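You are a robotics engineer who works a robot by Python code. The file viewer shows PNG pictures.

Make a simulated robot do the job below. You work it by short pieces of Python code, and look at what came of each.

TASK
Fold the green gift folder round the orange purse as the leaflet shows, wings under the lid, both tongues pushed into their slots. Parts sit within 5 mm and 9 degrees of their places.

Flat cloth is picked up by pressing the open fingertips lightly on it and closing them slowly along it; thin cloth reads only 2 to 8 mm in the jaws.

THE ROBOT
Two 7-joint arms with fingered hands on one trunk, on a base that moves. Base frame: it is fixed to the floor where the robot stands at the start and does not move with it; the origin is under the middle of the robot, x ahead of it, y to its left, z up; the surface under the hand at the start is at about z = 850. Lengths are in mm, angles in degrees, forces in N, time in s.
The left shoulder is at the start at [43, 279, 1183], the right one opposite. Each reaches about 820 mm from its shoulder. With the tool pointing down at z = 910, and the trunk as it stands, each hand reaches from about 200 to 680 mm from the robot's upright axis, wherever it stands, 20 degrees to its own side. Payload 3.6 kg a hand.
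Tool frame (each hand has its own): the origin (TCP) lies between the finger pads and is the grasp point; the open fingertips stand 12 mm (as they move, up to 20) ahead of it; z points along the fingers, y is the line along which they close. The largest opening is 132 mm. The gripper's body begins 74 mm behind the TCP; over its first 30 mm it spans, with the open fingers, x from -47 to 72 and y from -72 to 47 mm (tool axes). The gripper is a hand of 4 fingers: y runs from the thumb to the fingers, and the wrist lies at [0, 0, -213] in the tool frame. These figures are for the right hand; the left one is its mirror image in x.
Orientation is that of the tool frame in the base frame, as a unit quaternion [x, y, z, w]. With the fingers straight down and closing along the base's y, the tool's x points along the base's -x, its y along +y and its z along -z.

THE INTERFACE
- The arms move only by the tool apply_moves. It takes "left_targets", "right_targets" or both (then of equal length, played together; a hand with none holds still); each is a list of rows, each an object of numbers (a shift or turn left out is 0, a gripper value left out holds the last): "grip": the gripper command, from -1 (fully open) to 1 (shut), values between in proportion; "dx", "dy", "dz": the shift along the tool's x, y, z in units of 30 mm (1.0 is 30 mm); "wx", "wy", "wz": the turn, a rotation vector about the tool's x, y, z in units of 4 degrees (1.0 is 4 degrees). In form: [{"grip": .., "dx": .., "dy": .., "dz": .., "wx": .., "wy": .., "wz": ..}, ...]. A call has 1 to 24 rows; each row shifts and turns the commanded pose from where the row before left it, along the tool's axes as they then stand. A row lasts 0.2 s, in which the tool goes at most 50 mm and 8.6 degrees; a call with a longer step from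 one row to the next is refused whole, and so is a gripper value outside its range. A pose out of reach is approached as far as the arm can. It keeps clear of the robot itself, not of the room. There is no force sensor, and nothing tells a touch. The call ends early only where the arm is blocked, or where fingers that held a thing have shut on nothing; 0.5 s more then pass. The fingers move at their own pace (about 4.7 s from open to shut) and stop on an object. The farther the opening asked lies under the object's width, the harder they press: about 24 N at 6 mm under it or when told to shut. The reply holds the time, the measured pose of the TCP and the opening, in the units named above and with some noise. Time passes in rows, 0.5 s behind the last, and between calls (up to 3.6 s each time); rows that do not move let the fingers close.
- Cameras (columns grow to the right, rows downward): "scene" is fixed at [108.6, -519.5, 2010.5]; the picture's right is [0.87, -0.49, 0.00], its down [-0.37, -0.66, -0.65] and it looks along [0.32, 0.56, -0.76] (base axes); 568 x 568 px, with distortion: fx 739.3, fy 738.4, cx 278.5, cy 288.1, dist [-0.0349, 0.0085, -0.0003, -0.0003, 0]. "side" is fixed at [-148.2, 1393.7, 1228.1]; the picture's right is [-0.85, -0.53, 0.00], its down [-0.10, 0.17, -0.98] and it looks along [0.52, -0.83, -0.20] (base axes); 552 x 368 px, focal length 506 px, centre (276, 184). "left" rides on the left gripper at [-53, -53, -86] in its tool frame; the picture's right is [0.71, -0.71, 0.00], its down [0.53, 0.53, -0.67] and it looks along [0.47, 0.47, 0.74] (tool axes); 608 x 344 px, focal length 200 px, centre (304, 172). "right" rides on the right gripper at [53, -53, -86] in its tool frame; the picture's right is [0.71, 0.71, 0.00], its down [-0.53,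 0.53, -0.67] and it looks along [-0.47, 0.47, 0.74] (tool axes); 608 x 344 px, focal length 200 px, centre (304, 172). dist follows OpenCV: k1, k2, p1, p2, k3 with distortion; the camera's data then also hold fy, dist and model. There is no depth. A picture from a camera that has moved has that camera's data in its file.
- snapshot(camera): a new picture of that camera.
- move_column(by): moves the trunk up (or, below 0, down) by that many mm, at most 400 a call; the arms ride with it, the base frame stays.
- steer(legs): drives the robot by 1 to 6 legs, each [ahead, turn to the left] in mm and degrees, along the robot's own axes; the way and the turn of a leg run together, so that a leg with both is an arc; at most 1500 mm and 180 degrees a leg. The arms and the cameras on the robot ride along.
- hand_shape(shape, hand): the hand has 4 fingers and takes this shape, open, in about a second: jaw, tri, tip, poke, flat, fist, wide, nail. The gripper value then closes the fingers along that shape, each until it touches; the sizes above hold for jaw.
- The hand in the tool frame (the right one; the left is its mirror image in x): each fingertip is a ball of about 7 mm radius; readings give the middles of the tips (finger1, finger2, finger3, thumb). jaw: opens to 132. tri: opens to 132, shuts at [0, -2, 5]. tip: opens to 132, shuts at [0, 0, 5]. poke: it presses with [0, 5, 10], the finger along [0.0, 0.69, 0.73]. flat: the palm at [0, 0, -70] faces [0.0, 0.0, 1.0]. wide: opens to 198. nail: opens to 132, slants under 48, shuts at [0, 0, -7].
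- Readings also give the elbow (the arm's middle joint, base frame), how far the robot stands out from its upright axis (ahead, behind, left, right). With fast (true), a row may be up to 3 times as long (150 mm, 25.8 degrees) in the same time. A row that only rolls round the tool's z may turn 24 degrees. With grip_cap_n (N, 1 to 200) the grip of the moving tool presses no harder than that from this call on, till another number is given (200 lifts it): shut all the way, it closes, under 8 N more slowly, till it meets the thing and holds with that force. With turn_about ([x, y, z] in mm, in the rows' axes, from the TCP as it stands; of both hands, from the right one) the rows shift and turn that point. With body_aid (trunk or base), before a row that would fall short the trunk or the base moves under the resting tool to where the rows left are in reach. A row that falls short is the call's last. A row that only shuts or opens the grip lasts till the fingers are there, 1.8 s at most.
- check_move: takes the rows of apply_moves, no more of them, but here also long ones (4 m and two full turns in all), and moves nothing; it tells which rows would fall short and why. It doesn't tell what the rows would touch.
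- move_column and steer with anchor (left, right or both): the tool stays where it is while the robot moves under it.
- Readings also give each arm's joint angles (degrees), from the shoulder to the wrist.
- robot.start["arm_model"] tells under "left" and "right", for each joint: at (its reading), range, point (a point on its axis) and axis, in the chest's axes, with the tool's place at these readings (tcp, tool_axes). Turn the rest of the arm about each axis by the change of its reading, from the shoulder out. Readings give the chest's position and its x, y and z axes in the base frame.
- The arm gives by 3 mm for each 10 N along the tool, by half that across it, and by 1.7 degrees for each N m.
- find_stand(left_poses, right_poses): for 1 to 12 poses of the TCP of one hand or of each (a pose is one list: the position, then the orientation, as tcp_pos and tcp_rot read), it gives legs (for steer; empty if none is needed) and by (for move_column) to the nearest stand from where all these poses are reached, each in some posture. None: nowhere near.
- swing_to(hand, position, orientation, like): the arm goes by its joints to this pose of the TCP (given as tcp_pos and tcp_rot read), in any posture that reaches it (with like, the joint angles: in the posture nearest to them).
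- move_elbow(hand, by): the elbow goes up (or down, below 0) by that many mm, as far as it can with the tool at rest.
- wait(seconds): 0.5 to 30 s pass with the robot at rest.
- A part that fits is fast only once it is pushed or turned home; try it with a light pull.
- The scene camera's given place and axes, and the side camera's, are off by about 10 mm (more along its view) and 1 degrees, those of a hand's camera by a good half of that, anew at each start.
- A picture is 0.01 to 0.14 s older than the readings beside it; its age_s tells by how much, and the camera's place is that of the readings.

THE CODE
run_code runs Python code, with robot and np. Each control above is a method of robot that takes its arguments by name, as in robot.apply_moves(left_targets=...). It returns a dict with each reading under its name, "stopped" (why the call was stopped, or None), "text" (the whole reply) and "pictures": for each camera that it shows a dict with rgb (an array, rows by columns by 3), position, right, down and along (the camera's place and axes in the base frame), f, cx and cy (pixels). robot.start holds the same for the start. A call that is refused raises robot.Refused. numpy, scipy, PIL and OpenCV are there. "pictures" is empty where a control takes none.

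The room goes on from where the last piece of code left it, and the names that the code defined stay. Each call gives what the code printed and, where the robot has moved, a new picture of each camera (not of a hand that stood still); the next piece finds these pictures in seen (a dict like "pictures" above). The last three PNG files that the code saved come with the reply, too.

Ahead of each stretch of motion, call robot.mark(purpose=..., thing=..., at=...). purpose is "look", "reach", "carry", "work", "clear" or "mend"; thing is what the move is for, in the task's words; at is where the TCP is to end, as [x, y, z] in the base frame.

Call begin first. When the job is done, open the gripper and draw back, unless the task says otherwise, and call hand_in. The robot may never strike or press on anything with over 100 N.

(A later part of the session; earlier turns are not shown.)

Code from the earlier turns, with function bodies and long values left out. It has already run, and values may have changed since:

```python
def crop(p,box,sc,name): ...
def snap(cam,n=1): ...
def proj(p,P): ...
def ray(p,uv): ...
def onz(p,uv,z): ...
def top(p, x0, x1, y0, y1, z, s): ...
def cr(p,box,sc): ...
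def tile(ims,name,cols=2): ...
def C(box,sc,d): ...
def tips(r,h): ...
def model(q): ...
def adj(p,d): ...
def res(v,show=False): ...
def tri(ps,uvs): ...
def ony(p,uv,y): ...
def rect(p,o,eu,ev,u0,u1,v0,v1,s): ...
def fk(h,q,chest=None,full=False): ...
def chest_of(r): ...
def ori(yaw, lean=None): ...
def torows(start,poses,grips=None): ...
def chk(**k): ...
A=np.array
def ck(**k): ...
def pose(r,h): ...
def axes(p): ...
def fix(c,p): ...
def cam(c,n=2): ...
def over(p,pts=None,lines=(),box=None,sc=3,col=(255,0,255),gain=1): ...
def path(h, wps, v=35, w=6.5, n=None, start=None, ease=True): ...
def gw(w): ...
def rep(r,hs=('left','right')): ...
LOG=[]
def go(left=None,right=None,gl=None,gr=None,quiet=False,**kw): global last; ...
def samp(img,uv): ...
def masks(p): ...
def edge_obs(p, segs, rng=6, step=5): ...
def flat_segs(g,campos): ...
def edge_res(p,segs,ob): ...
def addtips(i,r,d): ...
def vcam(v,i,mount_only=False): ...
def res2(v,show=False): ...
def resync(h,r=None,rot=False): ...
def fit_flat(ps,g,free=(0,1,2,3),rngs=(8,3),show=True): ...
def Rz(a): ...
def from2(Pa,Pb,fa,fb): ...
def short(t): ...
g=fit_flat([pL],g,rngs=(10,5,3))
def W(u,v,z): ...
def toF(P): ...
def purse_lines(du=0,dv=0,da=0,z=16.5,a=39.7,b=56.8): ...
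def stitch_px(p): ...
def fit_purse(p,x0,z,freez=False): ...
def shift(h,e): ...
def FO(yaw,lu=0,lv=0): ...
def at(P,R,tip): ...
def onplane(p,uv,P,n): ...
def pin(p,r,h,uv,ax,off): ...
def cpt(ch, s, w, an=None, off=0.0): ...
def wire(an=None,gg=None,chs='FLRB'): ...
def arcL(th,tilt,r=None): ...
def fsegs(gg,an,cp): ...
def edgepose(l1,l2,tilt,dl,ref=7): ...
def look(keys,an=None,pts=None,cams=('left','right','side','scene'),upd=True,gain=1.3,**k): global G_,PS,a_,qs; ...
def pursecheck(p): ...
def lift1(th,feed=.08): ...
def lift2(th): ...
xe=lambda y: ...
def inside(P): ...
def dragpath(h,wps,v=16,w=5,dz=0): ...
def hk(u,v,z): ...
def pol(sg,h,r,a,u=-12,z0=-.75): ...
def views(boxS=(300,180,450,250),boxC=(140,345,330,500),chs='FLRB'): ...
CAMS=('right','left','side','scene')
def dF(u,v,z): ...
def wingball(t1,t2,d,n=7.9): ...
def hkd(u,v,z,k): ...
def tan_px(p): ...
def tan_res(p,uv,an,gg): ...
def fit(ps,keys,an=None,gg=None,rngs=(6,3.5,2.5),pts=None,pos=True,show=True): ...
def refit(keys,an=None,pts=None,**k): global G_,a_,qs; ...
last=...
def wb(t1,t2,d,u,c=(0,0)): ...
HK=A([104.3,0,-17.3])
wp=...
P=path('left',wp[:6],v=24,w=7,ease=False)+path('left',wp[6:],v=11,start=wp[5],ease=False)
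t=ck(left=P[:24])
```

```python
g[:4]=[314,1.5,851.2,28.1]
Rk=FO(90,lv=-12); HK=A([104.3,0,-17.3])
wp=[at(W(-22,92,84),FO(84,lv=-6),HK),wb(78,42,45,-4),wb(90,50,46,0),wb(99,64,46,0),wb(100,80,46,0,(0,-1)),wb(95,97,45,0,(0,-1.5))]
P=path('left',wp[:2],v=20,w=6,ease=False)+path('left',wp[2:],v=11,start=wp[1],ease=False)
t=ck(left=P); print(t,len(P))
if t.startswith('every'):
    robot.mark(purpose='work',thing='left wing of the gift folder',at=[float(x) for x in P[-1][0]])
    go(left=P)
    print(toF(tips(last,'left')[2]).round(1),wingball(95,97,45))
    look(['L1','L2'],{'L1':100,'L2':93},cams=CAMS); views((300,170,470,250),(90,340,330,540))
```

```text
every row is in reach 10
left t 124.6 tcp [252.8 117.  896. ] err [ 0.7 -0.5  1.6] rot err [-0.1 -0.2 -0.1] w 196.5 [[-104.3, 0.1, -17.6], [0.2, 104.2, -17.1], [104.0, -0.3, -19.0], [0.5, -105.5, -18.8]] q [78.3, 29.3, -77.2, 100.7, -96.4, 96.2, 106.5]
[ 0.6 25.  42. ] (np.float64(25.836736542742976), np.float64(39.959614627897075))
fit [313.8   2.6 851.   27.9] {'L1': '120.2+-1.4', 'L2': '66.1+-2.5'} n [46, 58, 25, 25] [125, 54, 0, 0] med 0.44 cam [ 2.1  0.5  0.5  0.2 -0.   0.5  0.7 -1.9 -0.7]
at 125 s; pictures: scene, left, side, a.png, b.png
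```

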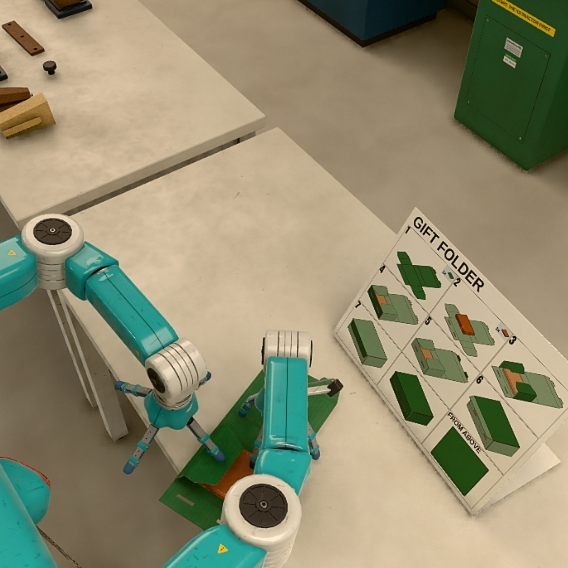

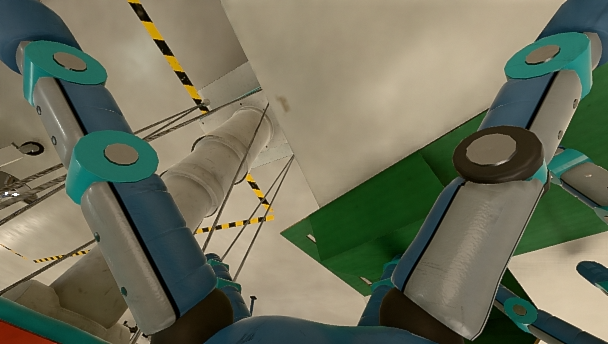

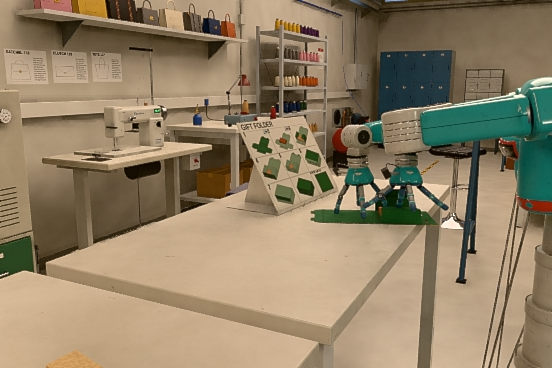

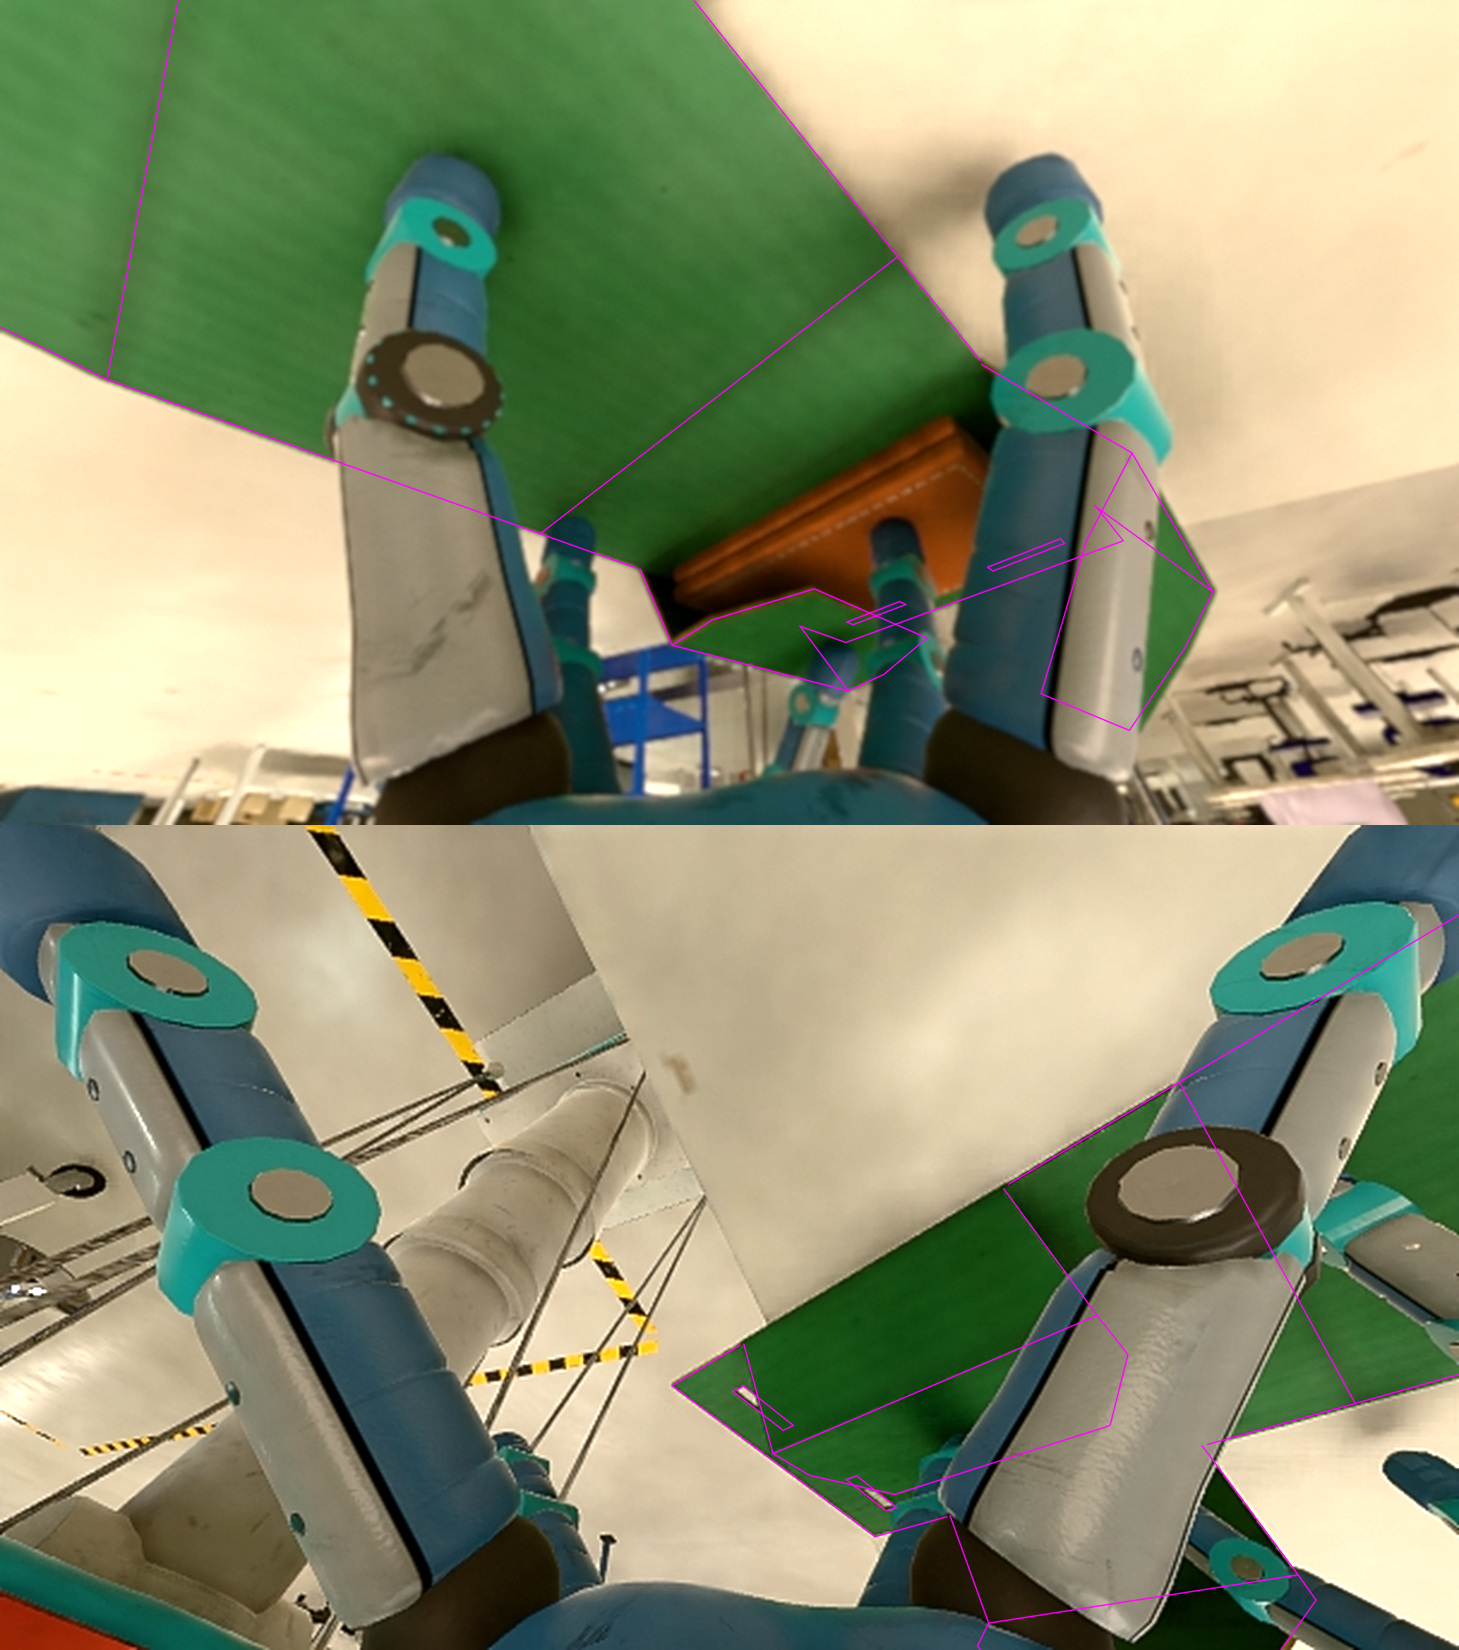

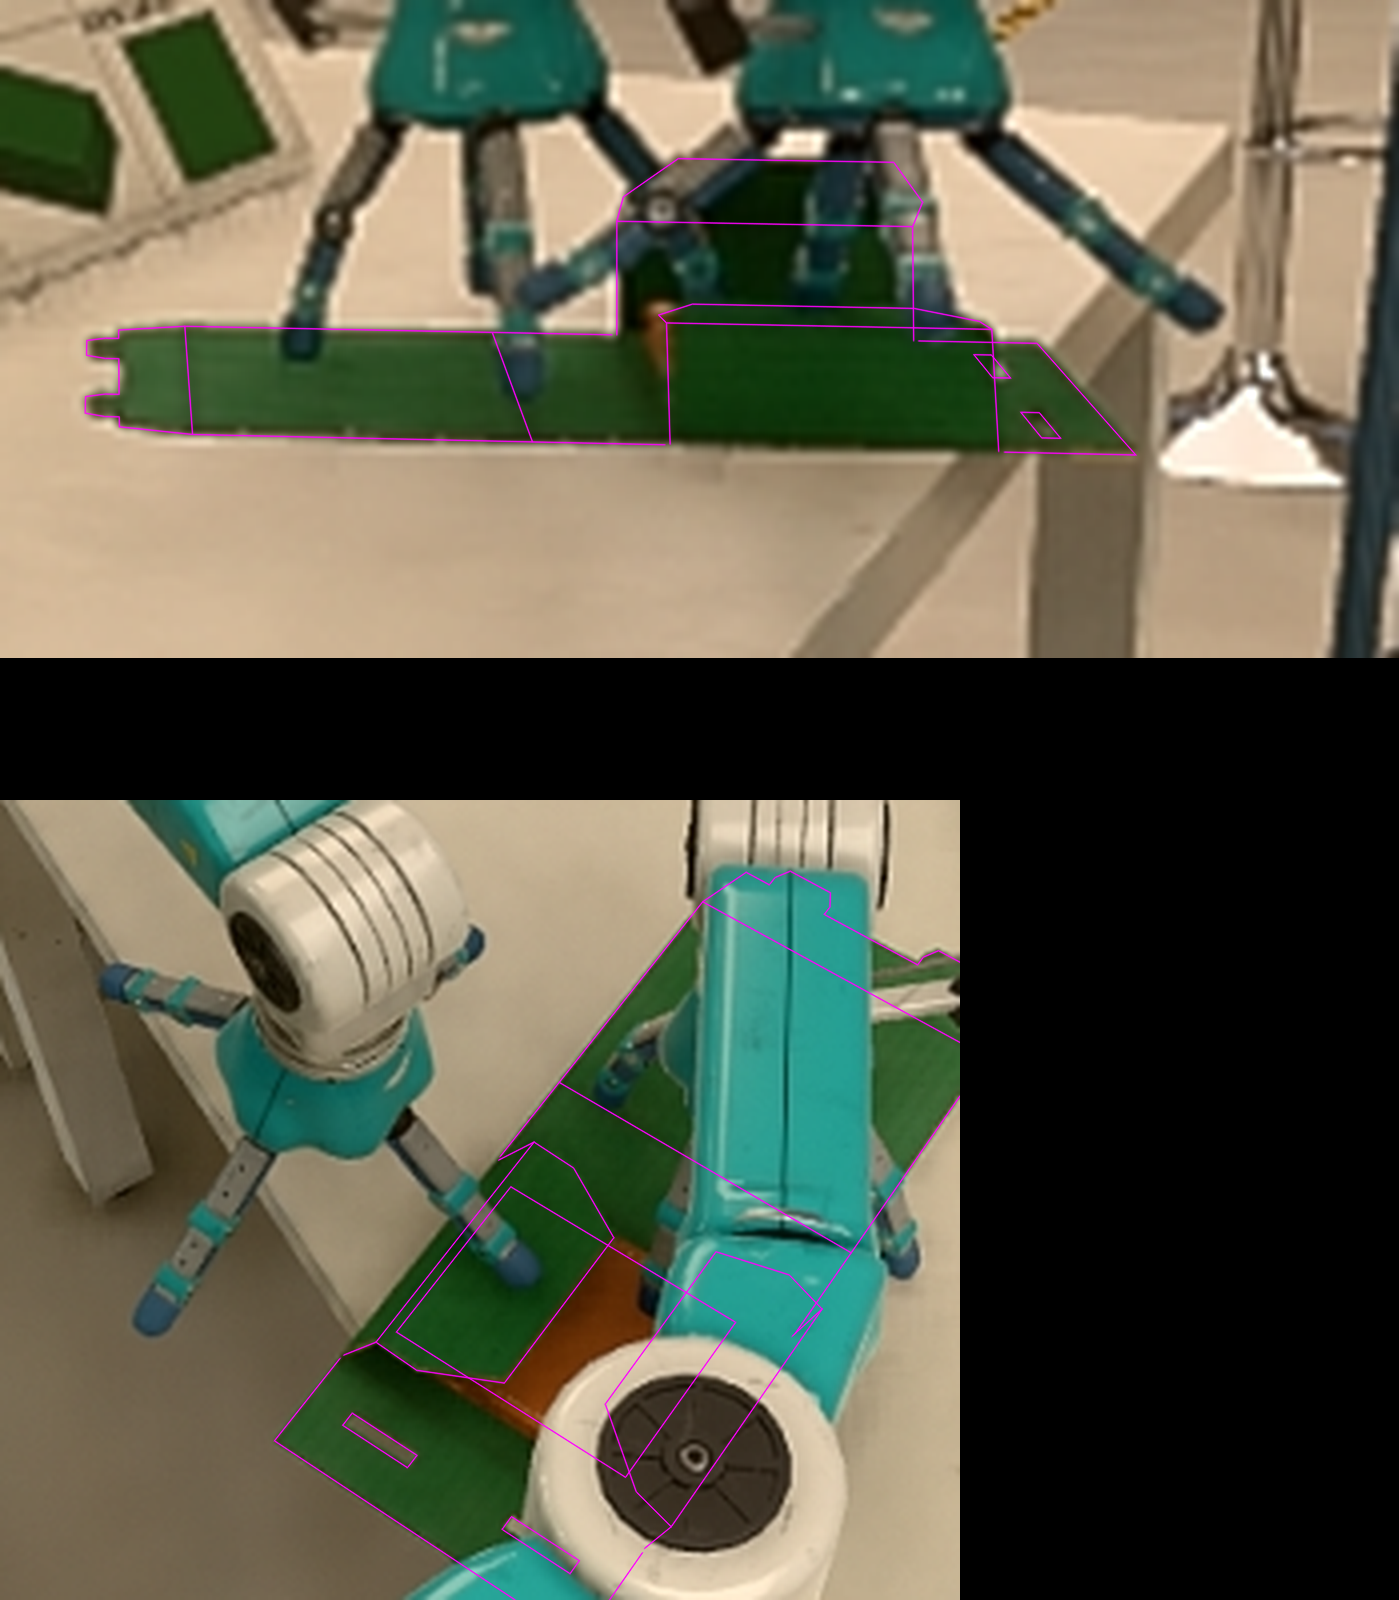

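```python
import linecache
fn=wingball.__code__.co_filename; print(fn)
import re
m=re.search(r'(\d+)(?!.*\d)',fn); k=int(m.group(1))
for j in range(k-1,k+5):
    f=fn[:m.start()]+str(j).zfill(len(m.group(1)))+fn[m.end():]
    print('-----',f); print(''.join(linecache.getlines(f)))
for r,c in LOG:
    if 74<r['t']<93: print(r['t'],np.round(r['left_tcp_pos'],1),r['left_fingertips'],c['left'][1].apply([1,0,0]).round(2))
```

```text
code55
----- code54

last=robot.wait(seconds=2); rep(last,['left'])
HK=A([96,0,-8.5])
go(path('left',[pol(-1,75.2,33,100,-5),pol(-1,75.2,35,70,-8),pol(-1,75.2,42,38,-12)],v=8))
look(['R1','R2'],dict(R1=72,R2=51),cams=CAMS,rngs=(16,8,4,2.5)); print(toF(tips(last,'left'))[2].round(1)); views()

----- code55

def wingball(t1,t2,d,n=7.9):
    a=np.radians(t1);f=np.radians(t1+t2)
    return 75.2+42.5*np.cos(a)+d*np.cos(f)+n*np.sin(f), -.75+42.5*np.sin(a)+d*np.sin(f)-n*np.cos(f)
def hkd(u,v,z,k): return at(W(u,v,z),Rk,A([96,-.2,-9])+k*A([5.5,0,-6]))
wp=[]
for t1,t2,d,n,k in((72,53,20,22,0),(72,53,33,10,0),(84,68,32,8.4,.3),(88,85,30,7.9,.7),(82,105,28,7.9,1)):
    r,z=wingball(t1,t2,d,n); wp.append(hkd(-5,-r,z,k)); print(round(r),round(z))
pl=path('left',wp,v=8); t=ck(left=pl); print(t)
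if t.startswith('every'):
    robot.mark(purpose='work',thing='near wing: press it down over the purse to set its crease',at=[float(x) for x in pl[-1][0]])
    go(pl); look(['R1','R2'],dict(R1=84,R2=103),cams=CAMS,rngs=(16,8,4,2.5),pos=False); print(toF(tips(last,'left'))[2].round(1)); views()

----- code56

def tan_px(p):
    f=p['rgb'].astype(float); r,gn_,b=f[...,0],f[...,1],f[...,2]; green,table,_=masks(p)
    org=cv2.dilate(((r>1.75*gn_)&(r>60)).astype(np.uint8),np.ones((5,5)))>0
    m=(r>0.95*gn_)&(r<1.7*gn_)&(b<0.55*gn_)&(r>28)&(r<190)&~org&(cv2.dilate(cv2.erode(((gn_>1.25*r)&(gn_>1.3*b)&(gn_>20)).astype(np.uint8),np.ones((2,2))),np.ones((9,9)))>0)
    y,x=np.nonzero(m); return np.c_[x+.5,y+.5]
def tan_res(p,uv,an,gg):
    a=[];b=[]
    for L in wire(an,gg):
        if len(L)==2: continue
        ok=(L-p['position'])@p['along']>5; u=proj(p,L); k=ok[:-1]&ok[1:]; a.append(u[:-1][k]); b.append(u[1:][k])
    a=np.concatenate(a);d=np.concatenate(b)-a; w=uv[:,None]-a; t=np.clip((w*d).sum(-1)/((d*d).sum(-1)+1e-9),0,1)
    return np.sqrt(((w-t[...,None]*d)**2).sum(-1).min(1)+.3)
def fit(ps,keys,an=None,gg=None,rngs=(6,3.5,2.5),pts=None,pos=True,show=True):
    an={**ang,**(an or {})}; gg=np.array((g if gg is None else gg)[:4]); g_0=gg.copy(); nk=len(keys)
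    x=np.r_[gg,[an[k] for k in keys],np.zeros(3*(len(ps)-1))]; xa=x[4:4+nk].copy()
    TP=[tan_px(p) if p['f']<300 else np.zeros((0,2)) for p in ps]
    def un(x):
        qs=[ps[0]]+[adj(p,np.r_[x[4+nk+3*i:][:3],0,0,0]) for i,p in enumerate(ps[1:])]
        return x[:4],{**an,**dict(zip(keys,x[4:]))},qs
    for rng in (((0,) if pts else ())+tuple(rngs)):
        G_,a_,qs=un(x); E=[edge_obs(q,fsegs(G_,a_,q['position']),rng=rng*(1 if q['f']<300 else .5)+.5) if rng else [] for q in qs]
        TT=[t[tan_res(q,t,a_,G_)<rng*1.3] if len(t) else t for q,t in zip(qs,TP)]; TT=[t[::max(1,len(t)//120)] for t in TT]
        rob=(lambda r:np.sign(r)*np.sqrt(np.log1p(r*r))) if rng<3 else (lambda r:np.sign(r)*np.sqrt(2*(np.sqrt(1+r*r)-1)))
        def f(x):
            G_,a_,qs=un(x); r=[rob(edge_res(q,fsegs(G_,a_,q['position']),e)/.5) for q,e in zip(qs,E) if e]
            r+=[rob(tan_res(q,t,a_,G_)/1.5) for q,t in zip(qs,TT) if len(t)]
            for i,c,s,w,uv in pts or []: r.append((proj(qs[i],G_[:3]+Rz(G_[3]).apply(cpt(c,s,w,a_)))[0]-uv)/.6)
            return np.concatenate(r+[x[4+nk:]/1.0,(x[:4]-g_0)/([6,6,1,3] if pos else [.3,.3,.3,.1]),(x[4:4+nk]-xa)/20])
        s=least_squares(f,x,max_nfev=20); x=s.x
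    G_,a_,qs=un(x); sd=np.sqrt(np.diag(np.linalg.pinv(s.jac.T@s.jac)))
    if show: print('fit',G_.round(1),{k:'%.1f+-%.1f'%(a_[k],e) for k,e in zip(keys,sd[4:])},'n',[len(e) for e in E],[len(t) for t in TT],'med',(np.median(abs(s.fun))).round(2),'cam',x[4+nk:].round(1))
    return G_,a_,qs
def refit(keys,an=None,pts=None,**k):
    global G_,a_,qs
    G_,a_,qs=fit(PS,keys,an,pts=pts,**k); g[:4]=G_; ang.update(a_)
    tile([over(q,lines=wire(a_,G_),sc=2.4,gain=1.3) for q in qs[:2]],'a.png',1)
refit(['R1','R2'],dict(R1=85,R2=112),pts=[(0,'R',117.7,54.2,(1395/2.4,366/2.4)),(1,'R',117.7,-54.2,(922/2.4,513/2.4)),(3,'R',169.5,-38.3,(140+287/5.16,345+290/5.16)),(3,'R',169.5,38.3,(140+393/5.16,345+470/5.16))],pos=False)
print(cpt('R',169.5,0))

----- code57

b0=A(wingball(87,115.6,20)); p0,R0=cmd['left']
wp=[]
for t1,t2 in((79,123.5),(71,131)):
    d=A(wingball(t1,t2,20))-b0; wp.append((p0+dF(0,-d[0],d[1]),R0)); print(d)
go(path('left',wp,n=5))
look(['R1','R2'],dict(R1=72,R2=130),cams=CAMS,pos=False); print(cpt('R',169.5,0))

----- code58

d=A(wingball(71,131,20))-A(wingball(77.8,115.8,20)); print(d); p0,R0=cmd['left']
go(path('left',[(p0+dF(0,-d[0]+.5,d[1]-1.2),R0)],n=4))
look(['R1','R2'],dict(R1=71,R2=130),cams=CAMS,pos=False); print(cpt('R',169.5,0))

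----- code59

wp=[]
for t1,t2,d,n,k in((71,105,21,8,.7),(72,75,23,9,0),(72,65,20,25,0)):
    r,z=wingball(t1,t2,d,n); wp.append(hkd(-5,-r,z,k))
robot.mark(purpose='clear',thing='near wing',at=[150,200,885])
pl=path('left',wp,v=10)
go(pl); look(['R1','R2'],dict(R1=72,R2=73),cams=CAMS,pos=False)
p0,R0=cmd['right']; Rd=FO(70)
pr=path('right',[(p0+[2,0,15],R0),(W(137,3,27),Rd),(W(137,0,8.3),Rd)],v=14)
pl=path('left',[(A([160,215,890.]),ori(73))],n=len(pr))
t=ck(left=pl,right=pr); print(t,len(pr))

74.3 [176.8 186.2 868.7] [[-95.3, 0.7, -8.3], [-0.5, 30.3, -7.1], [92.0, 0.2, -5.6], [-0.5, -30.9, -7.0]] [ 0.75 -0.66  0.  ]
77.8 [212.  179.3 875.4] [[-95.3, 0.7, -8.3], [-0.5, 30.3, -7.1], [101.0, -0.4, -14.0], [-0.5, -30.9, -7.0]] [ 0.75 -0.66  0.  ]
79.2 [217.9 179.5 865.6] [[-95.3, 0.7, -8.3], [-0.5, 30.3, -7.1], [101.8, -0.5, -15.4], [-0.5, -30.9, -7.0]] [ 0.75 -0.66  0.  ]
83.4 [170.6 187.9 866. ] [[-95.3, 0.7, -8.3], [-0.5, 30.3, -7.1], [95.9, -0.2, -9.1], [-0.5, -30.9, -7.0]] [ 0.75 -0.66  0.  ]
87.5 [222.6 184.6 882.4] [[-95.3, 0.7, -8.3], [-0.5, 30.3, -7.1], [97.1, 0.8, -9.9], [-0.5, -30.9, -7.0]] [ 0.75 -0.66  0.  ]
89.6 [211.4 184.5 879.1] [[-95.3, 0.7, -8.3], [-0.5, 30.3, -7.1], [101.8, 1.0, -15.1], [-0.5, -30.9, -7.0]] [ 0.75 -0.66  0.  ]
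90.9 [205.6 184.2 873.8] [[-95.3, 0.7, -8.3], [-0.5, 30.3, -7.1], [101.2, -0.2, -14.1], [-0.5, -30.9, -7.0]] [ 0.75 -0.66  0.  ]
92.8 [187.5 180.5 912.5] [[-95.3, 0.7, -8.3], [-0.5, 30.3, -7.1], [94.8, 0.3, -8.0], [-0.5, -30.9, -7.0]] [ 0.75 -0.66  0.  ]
at 125 s; pictures: none, as the robot has not moved
```

```python
from scipy.optimize import minimize
def simw(pathb,th,rho,mu,mup=.5,s=1.,kf=2.,log=False,mf=0):
    K=2.15*np.pi/180; th=A(th,float); rho=A(rho,float); Fn=0;Np=0; out=[]
    pb=A(pathb,float); L=np.r_[0,np.cumsum(np.linalg.norm(np.diff(pb,axis=0),axis=1))]
    ss=np.unique(np.r_[np.arange(0,L[-1],1.),L]); B=np.c_[np.interp(ss,L,pb[:,0]),np.interp(ss,L,pb[:,1])]
    def geo(t1,t2,b):
        a=np.radians(t1);f=np.radians(t1+t2); hv=75.2+42.5*np.cos(a);hz=-.75+42.5*np.sin(a)
        d=(b[0]-hv)*np.cos(f)+(b[1]-hz)*np.sin(f); n=(b[0]-hv)*np.sin(f)-(b[1]-hz)*np.cos(f)
        n=np.where(d>51.8,np.hypot(np.maximum(n,0),d-51.8),n)
        return d,n,d-7.5*f,hv+51.8*np.cos(f),hz+51.8*np.sin(f)
    def En(t,r):
        ty=r/.6+18; x=np.minimum(t,ty); y=np.maximum(t-ty,0)
        return .5*(x-r)**2+(ty-r)*y+.2*y*y
    _,_,sl,tv,_=geo(*th,B[0]); q=np.linspace(-1,1,15); DA,DB=np.meshgrid(q,q)
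    for si,b in zip(ss,B):
        th0=th.copy()
        for sc in(2,2,2,1,1,.5,.5,.2,.2,.07):
            T1=th[0]+DA*sc;T2=th[1]+DB*sc*1.5; d,n,s_,v_,z_=geo(T1,T2,b)
            E=K*(s*En(T1,rho[0])+En(T2,rho[1])+mf*(abs(T1-th0[0])+abs(T2-th0[1])))+.5*kf*np.maximum(7.9-n,0)**2+5*np.maximum(17.75-z_,0)**2+2*np.maximum(T1-128,0)**2+mu*Fn*abs(s_-sl)+mup*Np*abs(v_-tv)
            i=np.unravel_index(E.argmin(),E.shape); th=A([T1[i],T2[i]])
        d,n,sl,tv,z_=geo(*th,b); Fn=.5*Fn+.5*kf*max(7.9-n,0); Np=.5*Np+.5*10*max(17.75-z_,0); rho=np.maximum(rho,.6*(th-18))
        if np.isclose(L,si).any(): out.append('(%.0f,%.0f d%.0f F%.1f N%.0f)'%(*th,d,Fn,Np))
        if d<2: out.append('OFF'); break
    return out
Rp=[wingball(72,53,33,10),wingball(84,68,32,7.4),wingball(88,85,30,4.5),wingball(82,105,28,2)]
L3=[wingball(70,36,45),wingball(78,42,45),wingball(90,50,46),wingball(99,64,46),wingball(100,80,46),(25,40.3)]
L2p=[wingball(100,30,25),(42,70),(26,73),(14.5,65),(12.7,52),(17.7,41),(26.2,33)]
for mu,s in((0,1),(.1,1),(.2,1),(.2,.8),(.3,.8),(.3,.6),(.4,.6)):
    print(mu,s,'R',simw(Rp,(71,52),(71,52),mu,s=s)[-1],'L3',simw(L3,(69.4,35.5),(69.4,35.5),mu,s=s)[-1],'L2',simw(L2p,(100,30),(69,24),mu,s=s)[-1])
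print('seen: R (87,116 d20) L3 (120,66 d28) L2 (121,76 d26)')
```

```text
0 1 R OFF L3 (119,67 d29 F2.2 N0) L2 (62,89 d58 F2.6 N0)
0.1 1 R OFF L3 (117,70 d31 F2.4 N0) L2 (128,66 d22 F3.7 N0)
0.2 1 R (90,108 d21 F5.4 N0) L3 (113,74 d33 F2.7 N0) L2 (103,97 d40 F2.8 N0)
0.2 0.8 R OFF L3 (121,63 d28 F2.3 N0) L2 (128,66 d22 F3.9 N0)
0.3 0.8 R (90,108 d22 F5.5 N0) L3 (118,68 d30 F2.6 N0) L2 (128,66 d22 F4.1 N0)
0.3 0.6 R OFF L3 (125,56 d25 F1.9 N0) L2 (128,66 d22 F4.1 N0)
0.4 0.6 R (94,105 d19 F6.2 N0) L3 (124,58 d26 F2.2 N0) L2 (128,65 d22 F4.4 N0)
seen: R (87,116 d20) L3 (120,66 d28) L2 (121,76 d26)
at 125 s; pictures: none, as the robot has not moved
```

```python
C={'A':[(25,40.3),(14,47),(5,44),(6,33),(12,27),(22,26.5),(35,27),(48,31),(60,34.5)],
 'A2':[(25,40.3),(16,52),(5,54),(3,44),(7,33),(15,27),(25,26),(35,26.5)],
 'B':[(25,40.3),(45,70),(72,82),(56,72),(46,60),(43,48),(47,39),(60,35)],
 'B2':[(25,40.3),(30,60),(45,82),(60,87),(45,72),(36,58),(34,46),(40,37),(58,34)],
 'C':[(25,40.3),(25,31),(35,32),(48,34),(60,35)]}
for k,p in C.items():
    print(k)
    for mu,s,mp in((.2,1,.5),(.2,.8,.3),(.3,.8,.3),(.3,.8,.7),(.4,.6,.5)):
        print('  ',mu,s,mp,' '.join(simw(p,(120,66),(69.4,35.5),mu,mup=mp,s=s)[1:]))
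```

```text
A
   0.2 1 0.5 (114,64 d44 F1.3 N0) (96,55 d59 F1.5 N0) (77,67 d59 F1.1 N0) (74,77 d59 F1.5 N0) (66,89 d59 F2.1 N0) (52,104 d58 F3.0 N0) (35,115 d57 F4.5 N0) (19,121 d56 F7.0 N0)
   0.2 0.8 0.3 (118,59 d42 F1.1 N0) (119,61 d50 F1.0 N0) (120,72 d47 F1.7 N0) (122,78 d41 F3.0 N1) (108,97 d42 F5.3 N2) (91,117 d42 F4.9 N2) (76,127 d38 F3.7 N0) (63,131 d34 F4.3 N0)
   0.3 0.8 0.3 (118,58 d42 F1.1 N0) (119,60 d49 F1.0 N0) (118,75 d49 F1.8 N0) (114,88 d47 F2.3 N0) (100,105 d47 F2.6 N0) (85,121 d46 F3.0 N0) (71,129 d41 F3.6 N0) (58,132 d37 F4.1 N0)
   0.3 0.8 0.7 (118,58 d42 F1.1 N0) (119,60 d49 F1.0 N0) (118,75 d49 F1.8 N0) (114,88 d47 F2.3 N0) (100,105 d47 F2.6 N0) (85,121 d46 F3.0 N0) (71,129 d41 F3.6 N0) (58,132 d37 F4.1 N0)
   0.4 0.6 0.5 (122,52 d40 F0.8 N0) (124,54 d47 F0.8 N0) (124,67 d45 F1.7 N0) (125,73 d39 F3.6 N1) (111,94 d40 F6.7 N3) (93,114 d40 F6.6 N2) (74,128 d39 F3.7 N0) (57,132 d38 F4.0 N0)
A2
   0.2 1 0.5 (111,62 d45 F1.2 N0) (76,51 d59 F0.8 N0) (77,57 d59 F0.7 N0) (77,68 d59 F1.1 N0) (72,80 d59 F1.7 N0) (63,92 d59 F2.2 N0) (52,104 d58 F3.0 N0)
   0.2 0.8 0.3 (114,57 d43 F1.0 N0) (84,48 d59 F0.8 N0) (78,57 d59 F0.7 N0) (78,68 d59 F1.1 N0) (72,80 d59 F1.7 N0) (63,92 d59 F2.2 N0) (51,104 d58 F2.9 N0)
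   0.3 0.8 0.3 (115,56 d43 F1.0 N0) (85,48 d59 F0.8 N0) (78,57 d59 F0.7 N0) (77,68 d59 F1.1 N0) (72,80 d59 F1.6 N0) (62,92 d59 F2.1 N0) (51,104 d58 F2.7 N0)
   0.3 0.8 0.7 (115,56 d43 F1.0 N0) (85,48 d59 F0.8 N0) (78,57 d59 F0.7 N0) (77,68 d59 F1.1 N0) (72,80 d59 F1.6 N0) (62,92 d59 F2.1 N0) (51,104 d58 F2.7 N0)
   0.4 0.6 0.5 (118,51 d41 F0.7 N0) (116,54 d54 F0.7 N0) (114,67 d55 F1.5 N0) (79,67 d59 F1.4 N0) (72,80 d59 F1.5 N0) (61,93 d59 F1.9 N0) (49,104 d58 F2.4 N0)
B
   0.2 1 0.5 (95,49 d38 F0.7 N0) (77,40 d42 F0.2 N0) (89,47 d36 F0.7 N0) (100,53 d28 F1.4 N0) (113,55 d17 F2.8 N0) (128,38 d3 F4.4 N0) OFF
   0.2 0.8 0.3 (96,47 d38 F0.6 N0) (78,39 d42 F0.2 N0) (90,45 d35 F0.6 N0) (102,49 d27 F1.2 N0) (116,50 d16 F2.2 N0) (128,38 d3 F4.1 N0) OFF
   0.3 0.8 0.3 (96,47 d37 F0.6 N0) (78,39 d42 F0.2 N0) (90,45 d35 F0.6 N0) (102,50 d27 F1.3 N0) (115,50 d16 F2.5 N0) (128,36 d4 F4.4 N0) OFF
   0.3 0.8 0.7 (96,47 d37 F0.6 N0) (78,39 d42 F0.2 N0) (90,45 d35 F0.6 N0) (102,50 d27 F1.3 N0) (115,50 d16 F2.5 N0) (128,36 d4 F4.4 N0) OFF
   0.4 0.6 0.5 (98,44 d37 F0.4 N0) (78,38 d42 F0.1 N0) (91,43 d35 F0.5 N0) (104,47 d26 F1.1 N0) (117,46 d15 F2.1 N0) (128,35 d4 F4.2 N0) OFF
B2
   0.2 1 0.5 (105,56 d39 F1.1 N0) (89,47 d50 F0.5 N0) (81,43 d50 F0.3 N0) (93,51 d41 F0.8 N0) (103,58 d33 F1.5 N0) (113,64 d25 F2.7 N0) (128,55 d9 F5.6 N0) OFF
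   0.2 0.8 0.3 (107,52 d38 F0.9 N0) (90,45 d50 F0.4 N0) (82,41 d50 F0.2 N0) (94,48 d40 F0.7 N0) (106,53 d32 F1.3 N0) (118,56 d22 F2.2 N0) (128,55 d9 F5.4 N0) OFF
   0.3 0.8 0.3 (108,52 d37 F0.8 N0) (90,45 d50 F0.4 N0) (82,41 d50 F0.2 N0) (94,48 d40 F0.7 N0) (106,54 d32 F1.4 N0) (116,58 d23 F2.5 N0) (128,54 d9 F5.8 N0) OFF
   0.3 0.8 0.7 (108,52 d37 F0.8 N0) (90,45 d50 F0.4 N0) (82,41 d50 F0.2 N0) (94,48 d40 F0.7 N0) (106,54 d32 F1.4 N0) (116,58 d23 F2.5 N0) (128,54 d9 F5.8 N0) OFF
   0.4 0.6 0.5 (110,48 d36 F0.6 N0) (92,43 d49 F0.3 N0) (83,40 d49 F0.2 N0) (96,46 d39 F0.6 N0) (108,50 d31 F1.2 N0) (120,52 d21 F2.1 N0) (128,52 d9 F6.0 N0) OFF
C
   0.2 1 0.5 (116,86 d31 F3.5 N0) (102,104 d32 F3.8 N0) (85,120 d32 F4.1 N0) (68,129 d31 F4.5 N0)
   0.2 0.8 0.3 (128,69 d23 F4.5 N1) (128,69 d14 F8.8 N1) OFF
   0.3 0.8 0.3 (121,80 d28 F4.4 N0) (106,100 d29 F5.7 N1) (88,118 d29 F4.3 N0) (72,129 d28 F4.7 N0)
   0.3 0.8 0.7 (121,80 d28 F4.3 N1) (106,100 d29 F5.8 N1) (88,118 d29 F4.3 N0) (72,128 d28 F4.7 N0)
   0.4 0.6 0.5 (128,69 d23 F4.6 N0) (114,90 d24 F8.6 N2) (95,112 d24 F7.8 N1) (78,128 d24 F5.5 N0)
at 125 s; pictures: none, as the robot has not moved
```

```python
p=[(25,40.3),(15,39),(10,33),(13,27.5),(24,27.5),(36,28.5),(47,30.5)]
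for mu,s,mp in((.2,1,.5),(.2,.8,.3),(.3,.8,.3),(.3,.8,.7),(.4,.6,.5)):
    o=simw(p,(120,66),(69.4,35.5),mu,mup=mp,s=s); print('  ',mu,s,mp,' '.join(o[1:])); assert o[-1]!='OFF'
g[:4]=[314,1.5,851.2,28.1]
P=path('left',[hk(0,v,z-.8) for v,z in p[1:]],v=7)
robot.mark(purpose='work',thing='left wing of the gift folder',at=[float(x) for x in P[-1][0]])
go(left=P)
print(toF(tips(last,'left')[2]).round(1))
look(['L1','L2'],{'L1':78,'L2':125},cams=CAMS,rngs=(16,8,4,2.5)); views((300,170,470,250),(90,340,330,540))
```

```text
0.2 1 0.5 (119,67 d39 F1.6 N0) (122,71 d42 F1.7 N0) (117,84 d43 F2.2 N0) (102,104 d44 F2.7 N0) (87,119 d43 F3.1 N0) (76,127 d39 F3.6 N0)
   0.2 0.8 0.3 (124,61 d36 F1.4 N0) (127,64 d39 F1.5 N0) (123,76 d39 F3.3 N1) (108,98 d40 F5.1 N2) (91,117 d40 F3.7 N0) (77,127 d39 F3.7 N0)
   0.3 0.8 0.3 (124,60 d36 F1.3 N0) (128,63 d39 F1.4 N0) (122,77 d40 F3.2 N1) (107,99 d40 F4.6 N1) (90,117 d41 F3.4 N0) (75,128 d40 F3.6 N0)
   0.3 0.8 0.7 (124,60 d36 F1.3 N0) (128,63 d39 F1.4 N0) (122,77 d40 F3.2 N1) (107,99 d40 F4.7 N1) (90,117 d41 F3.3 N0) (75,128 d40 F3.6 N0)
   0.4 0.6 0.5 (128,54 d34 F1.0 N0) (128,62 d38 F1.3 N0) (127,71 d37 F3.9 N1) (111,94 d38 F6.6 N2) (94,114 d38 F5.6 N1) (78,127 d38 F3.7 N0)
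left t 127.1 tcp [242.5 137.1 885.6] err [ 0.4  1.  -0.1] rot err [ 0.  -0.2 -0.1] w 196.6 [[-104.3, 0.1, -17.6], [0.2, 104.2, -17.1], [104.0, -0.3, -19.0], [0.5, -105.5, -18.8]] q [76.5, 32.8, -78.0, 105.0, -97.6, 95.3, 107.1]
[ 1.  47.6 31.5]
fit [313.4   1.9 852.   28. ] {'L1': '78.6+-0.6', 'L2': '126.5+-0.6'} n [51, 46, 25, 26] [144, 119, 0, 0] med 0.42 cam [ 0.6 -0.1  1.4  0.1 -0.3  1.4  0.3 -2.  -0.7]
at 127 s; pictures: scene, left, side, a.png, b.png
```

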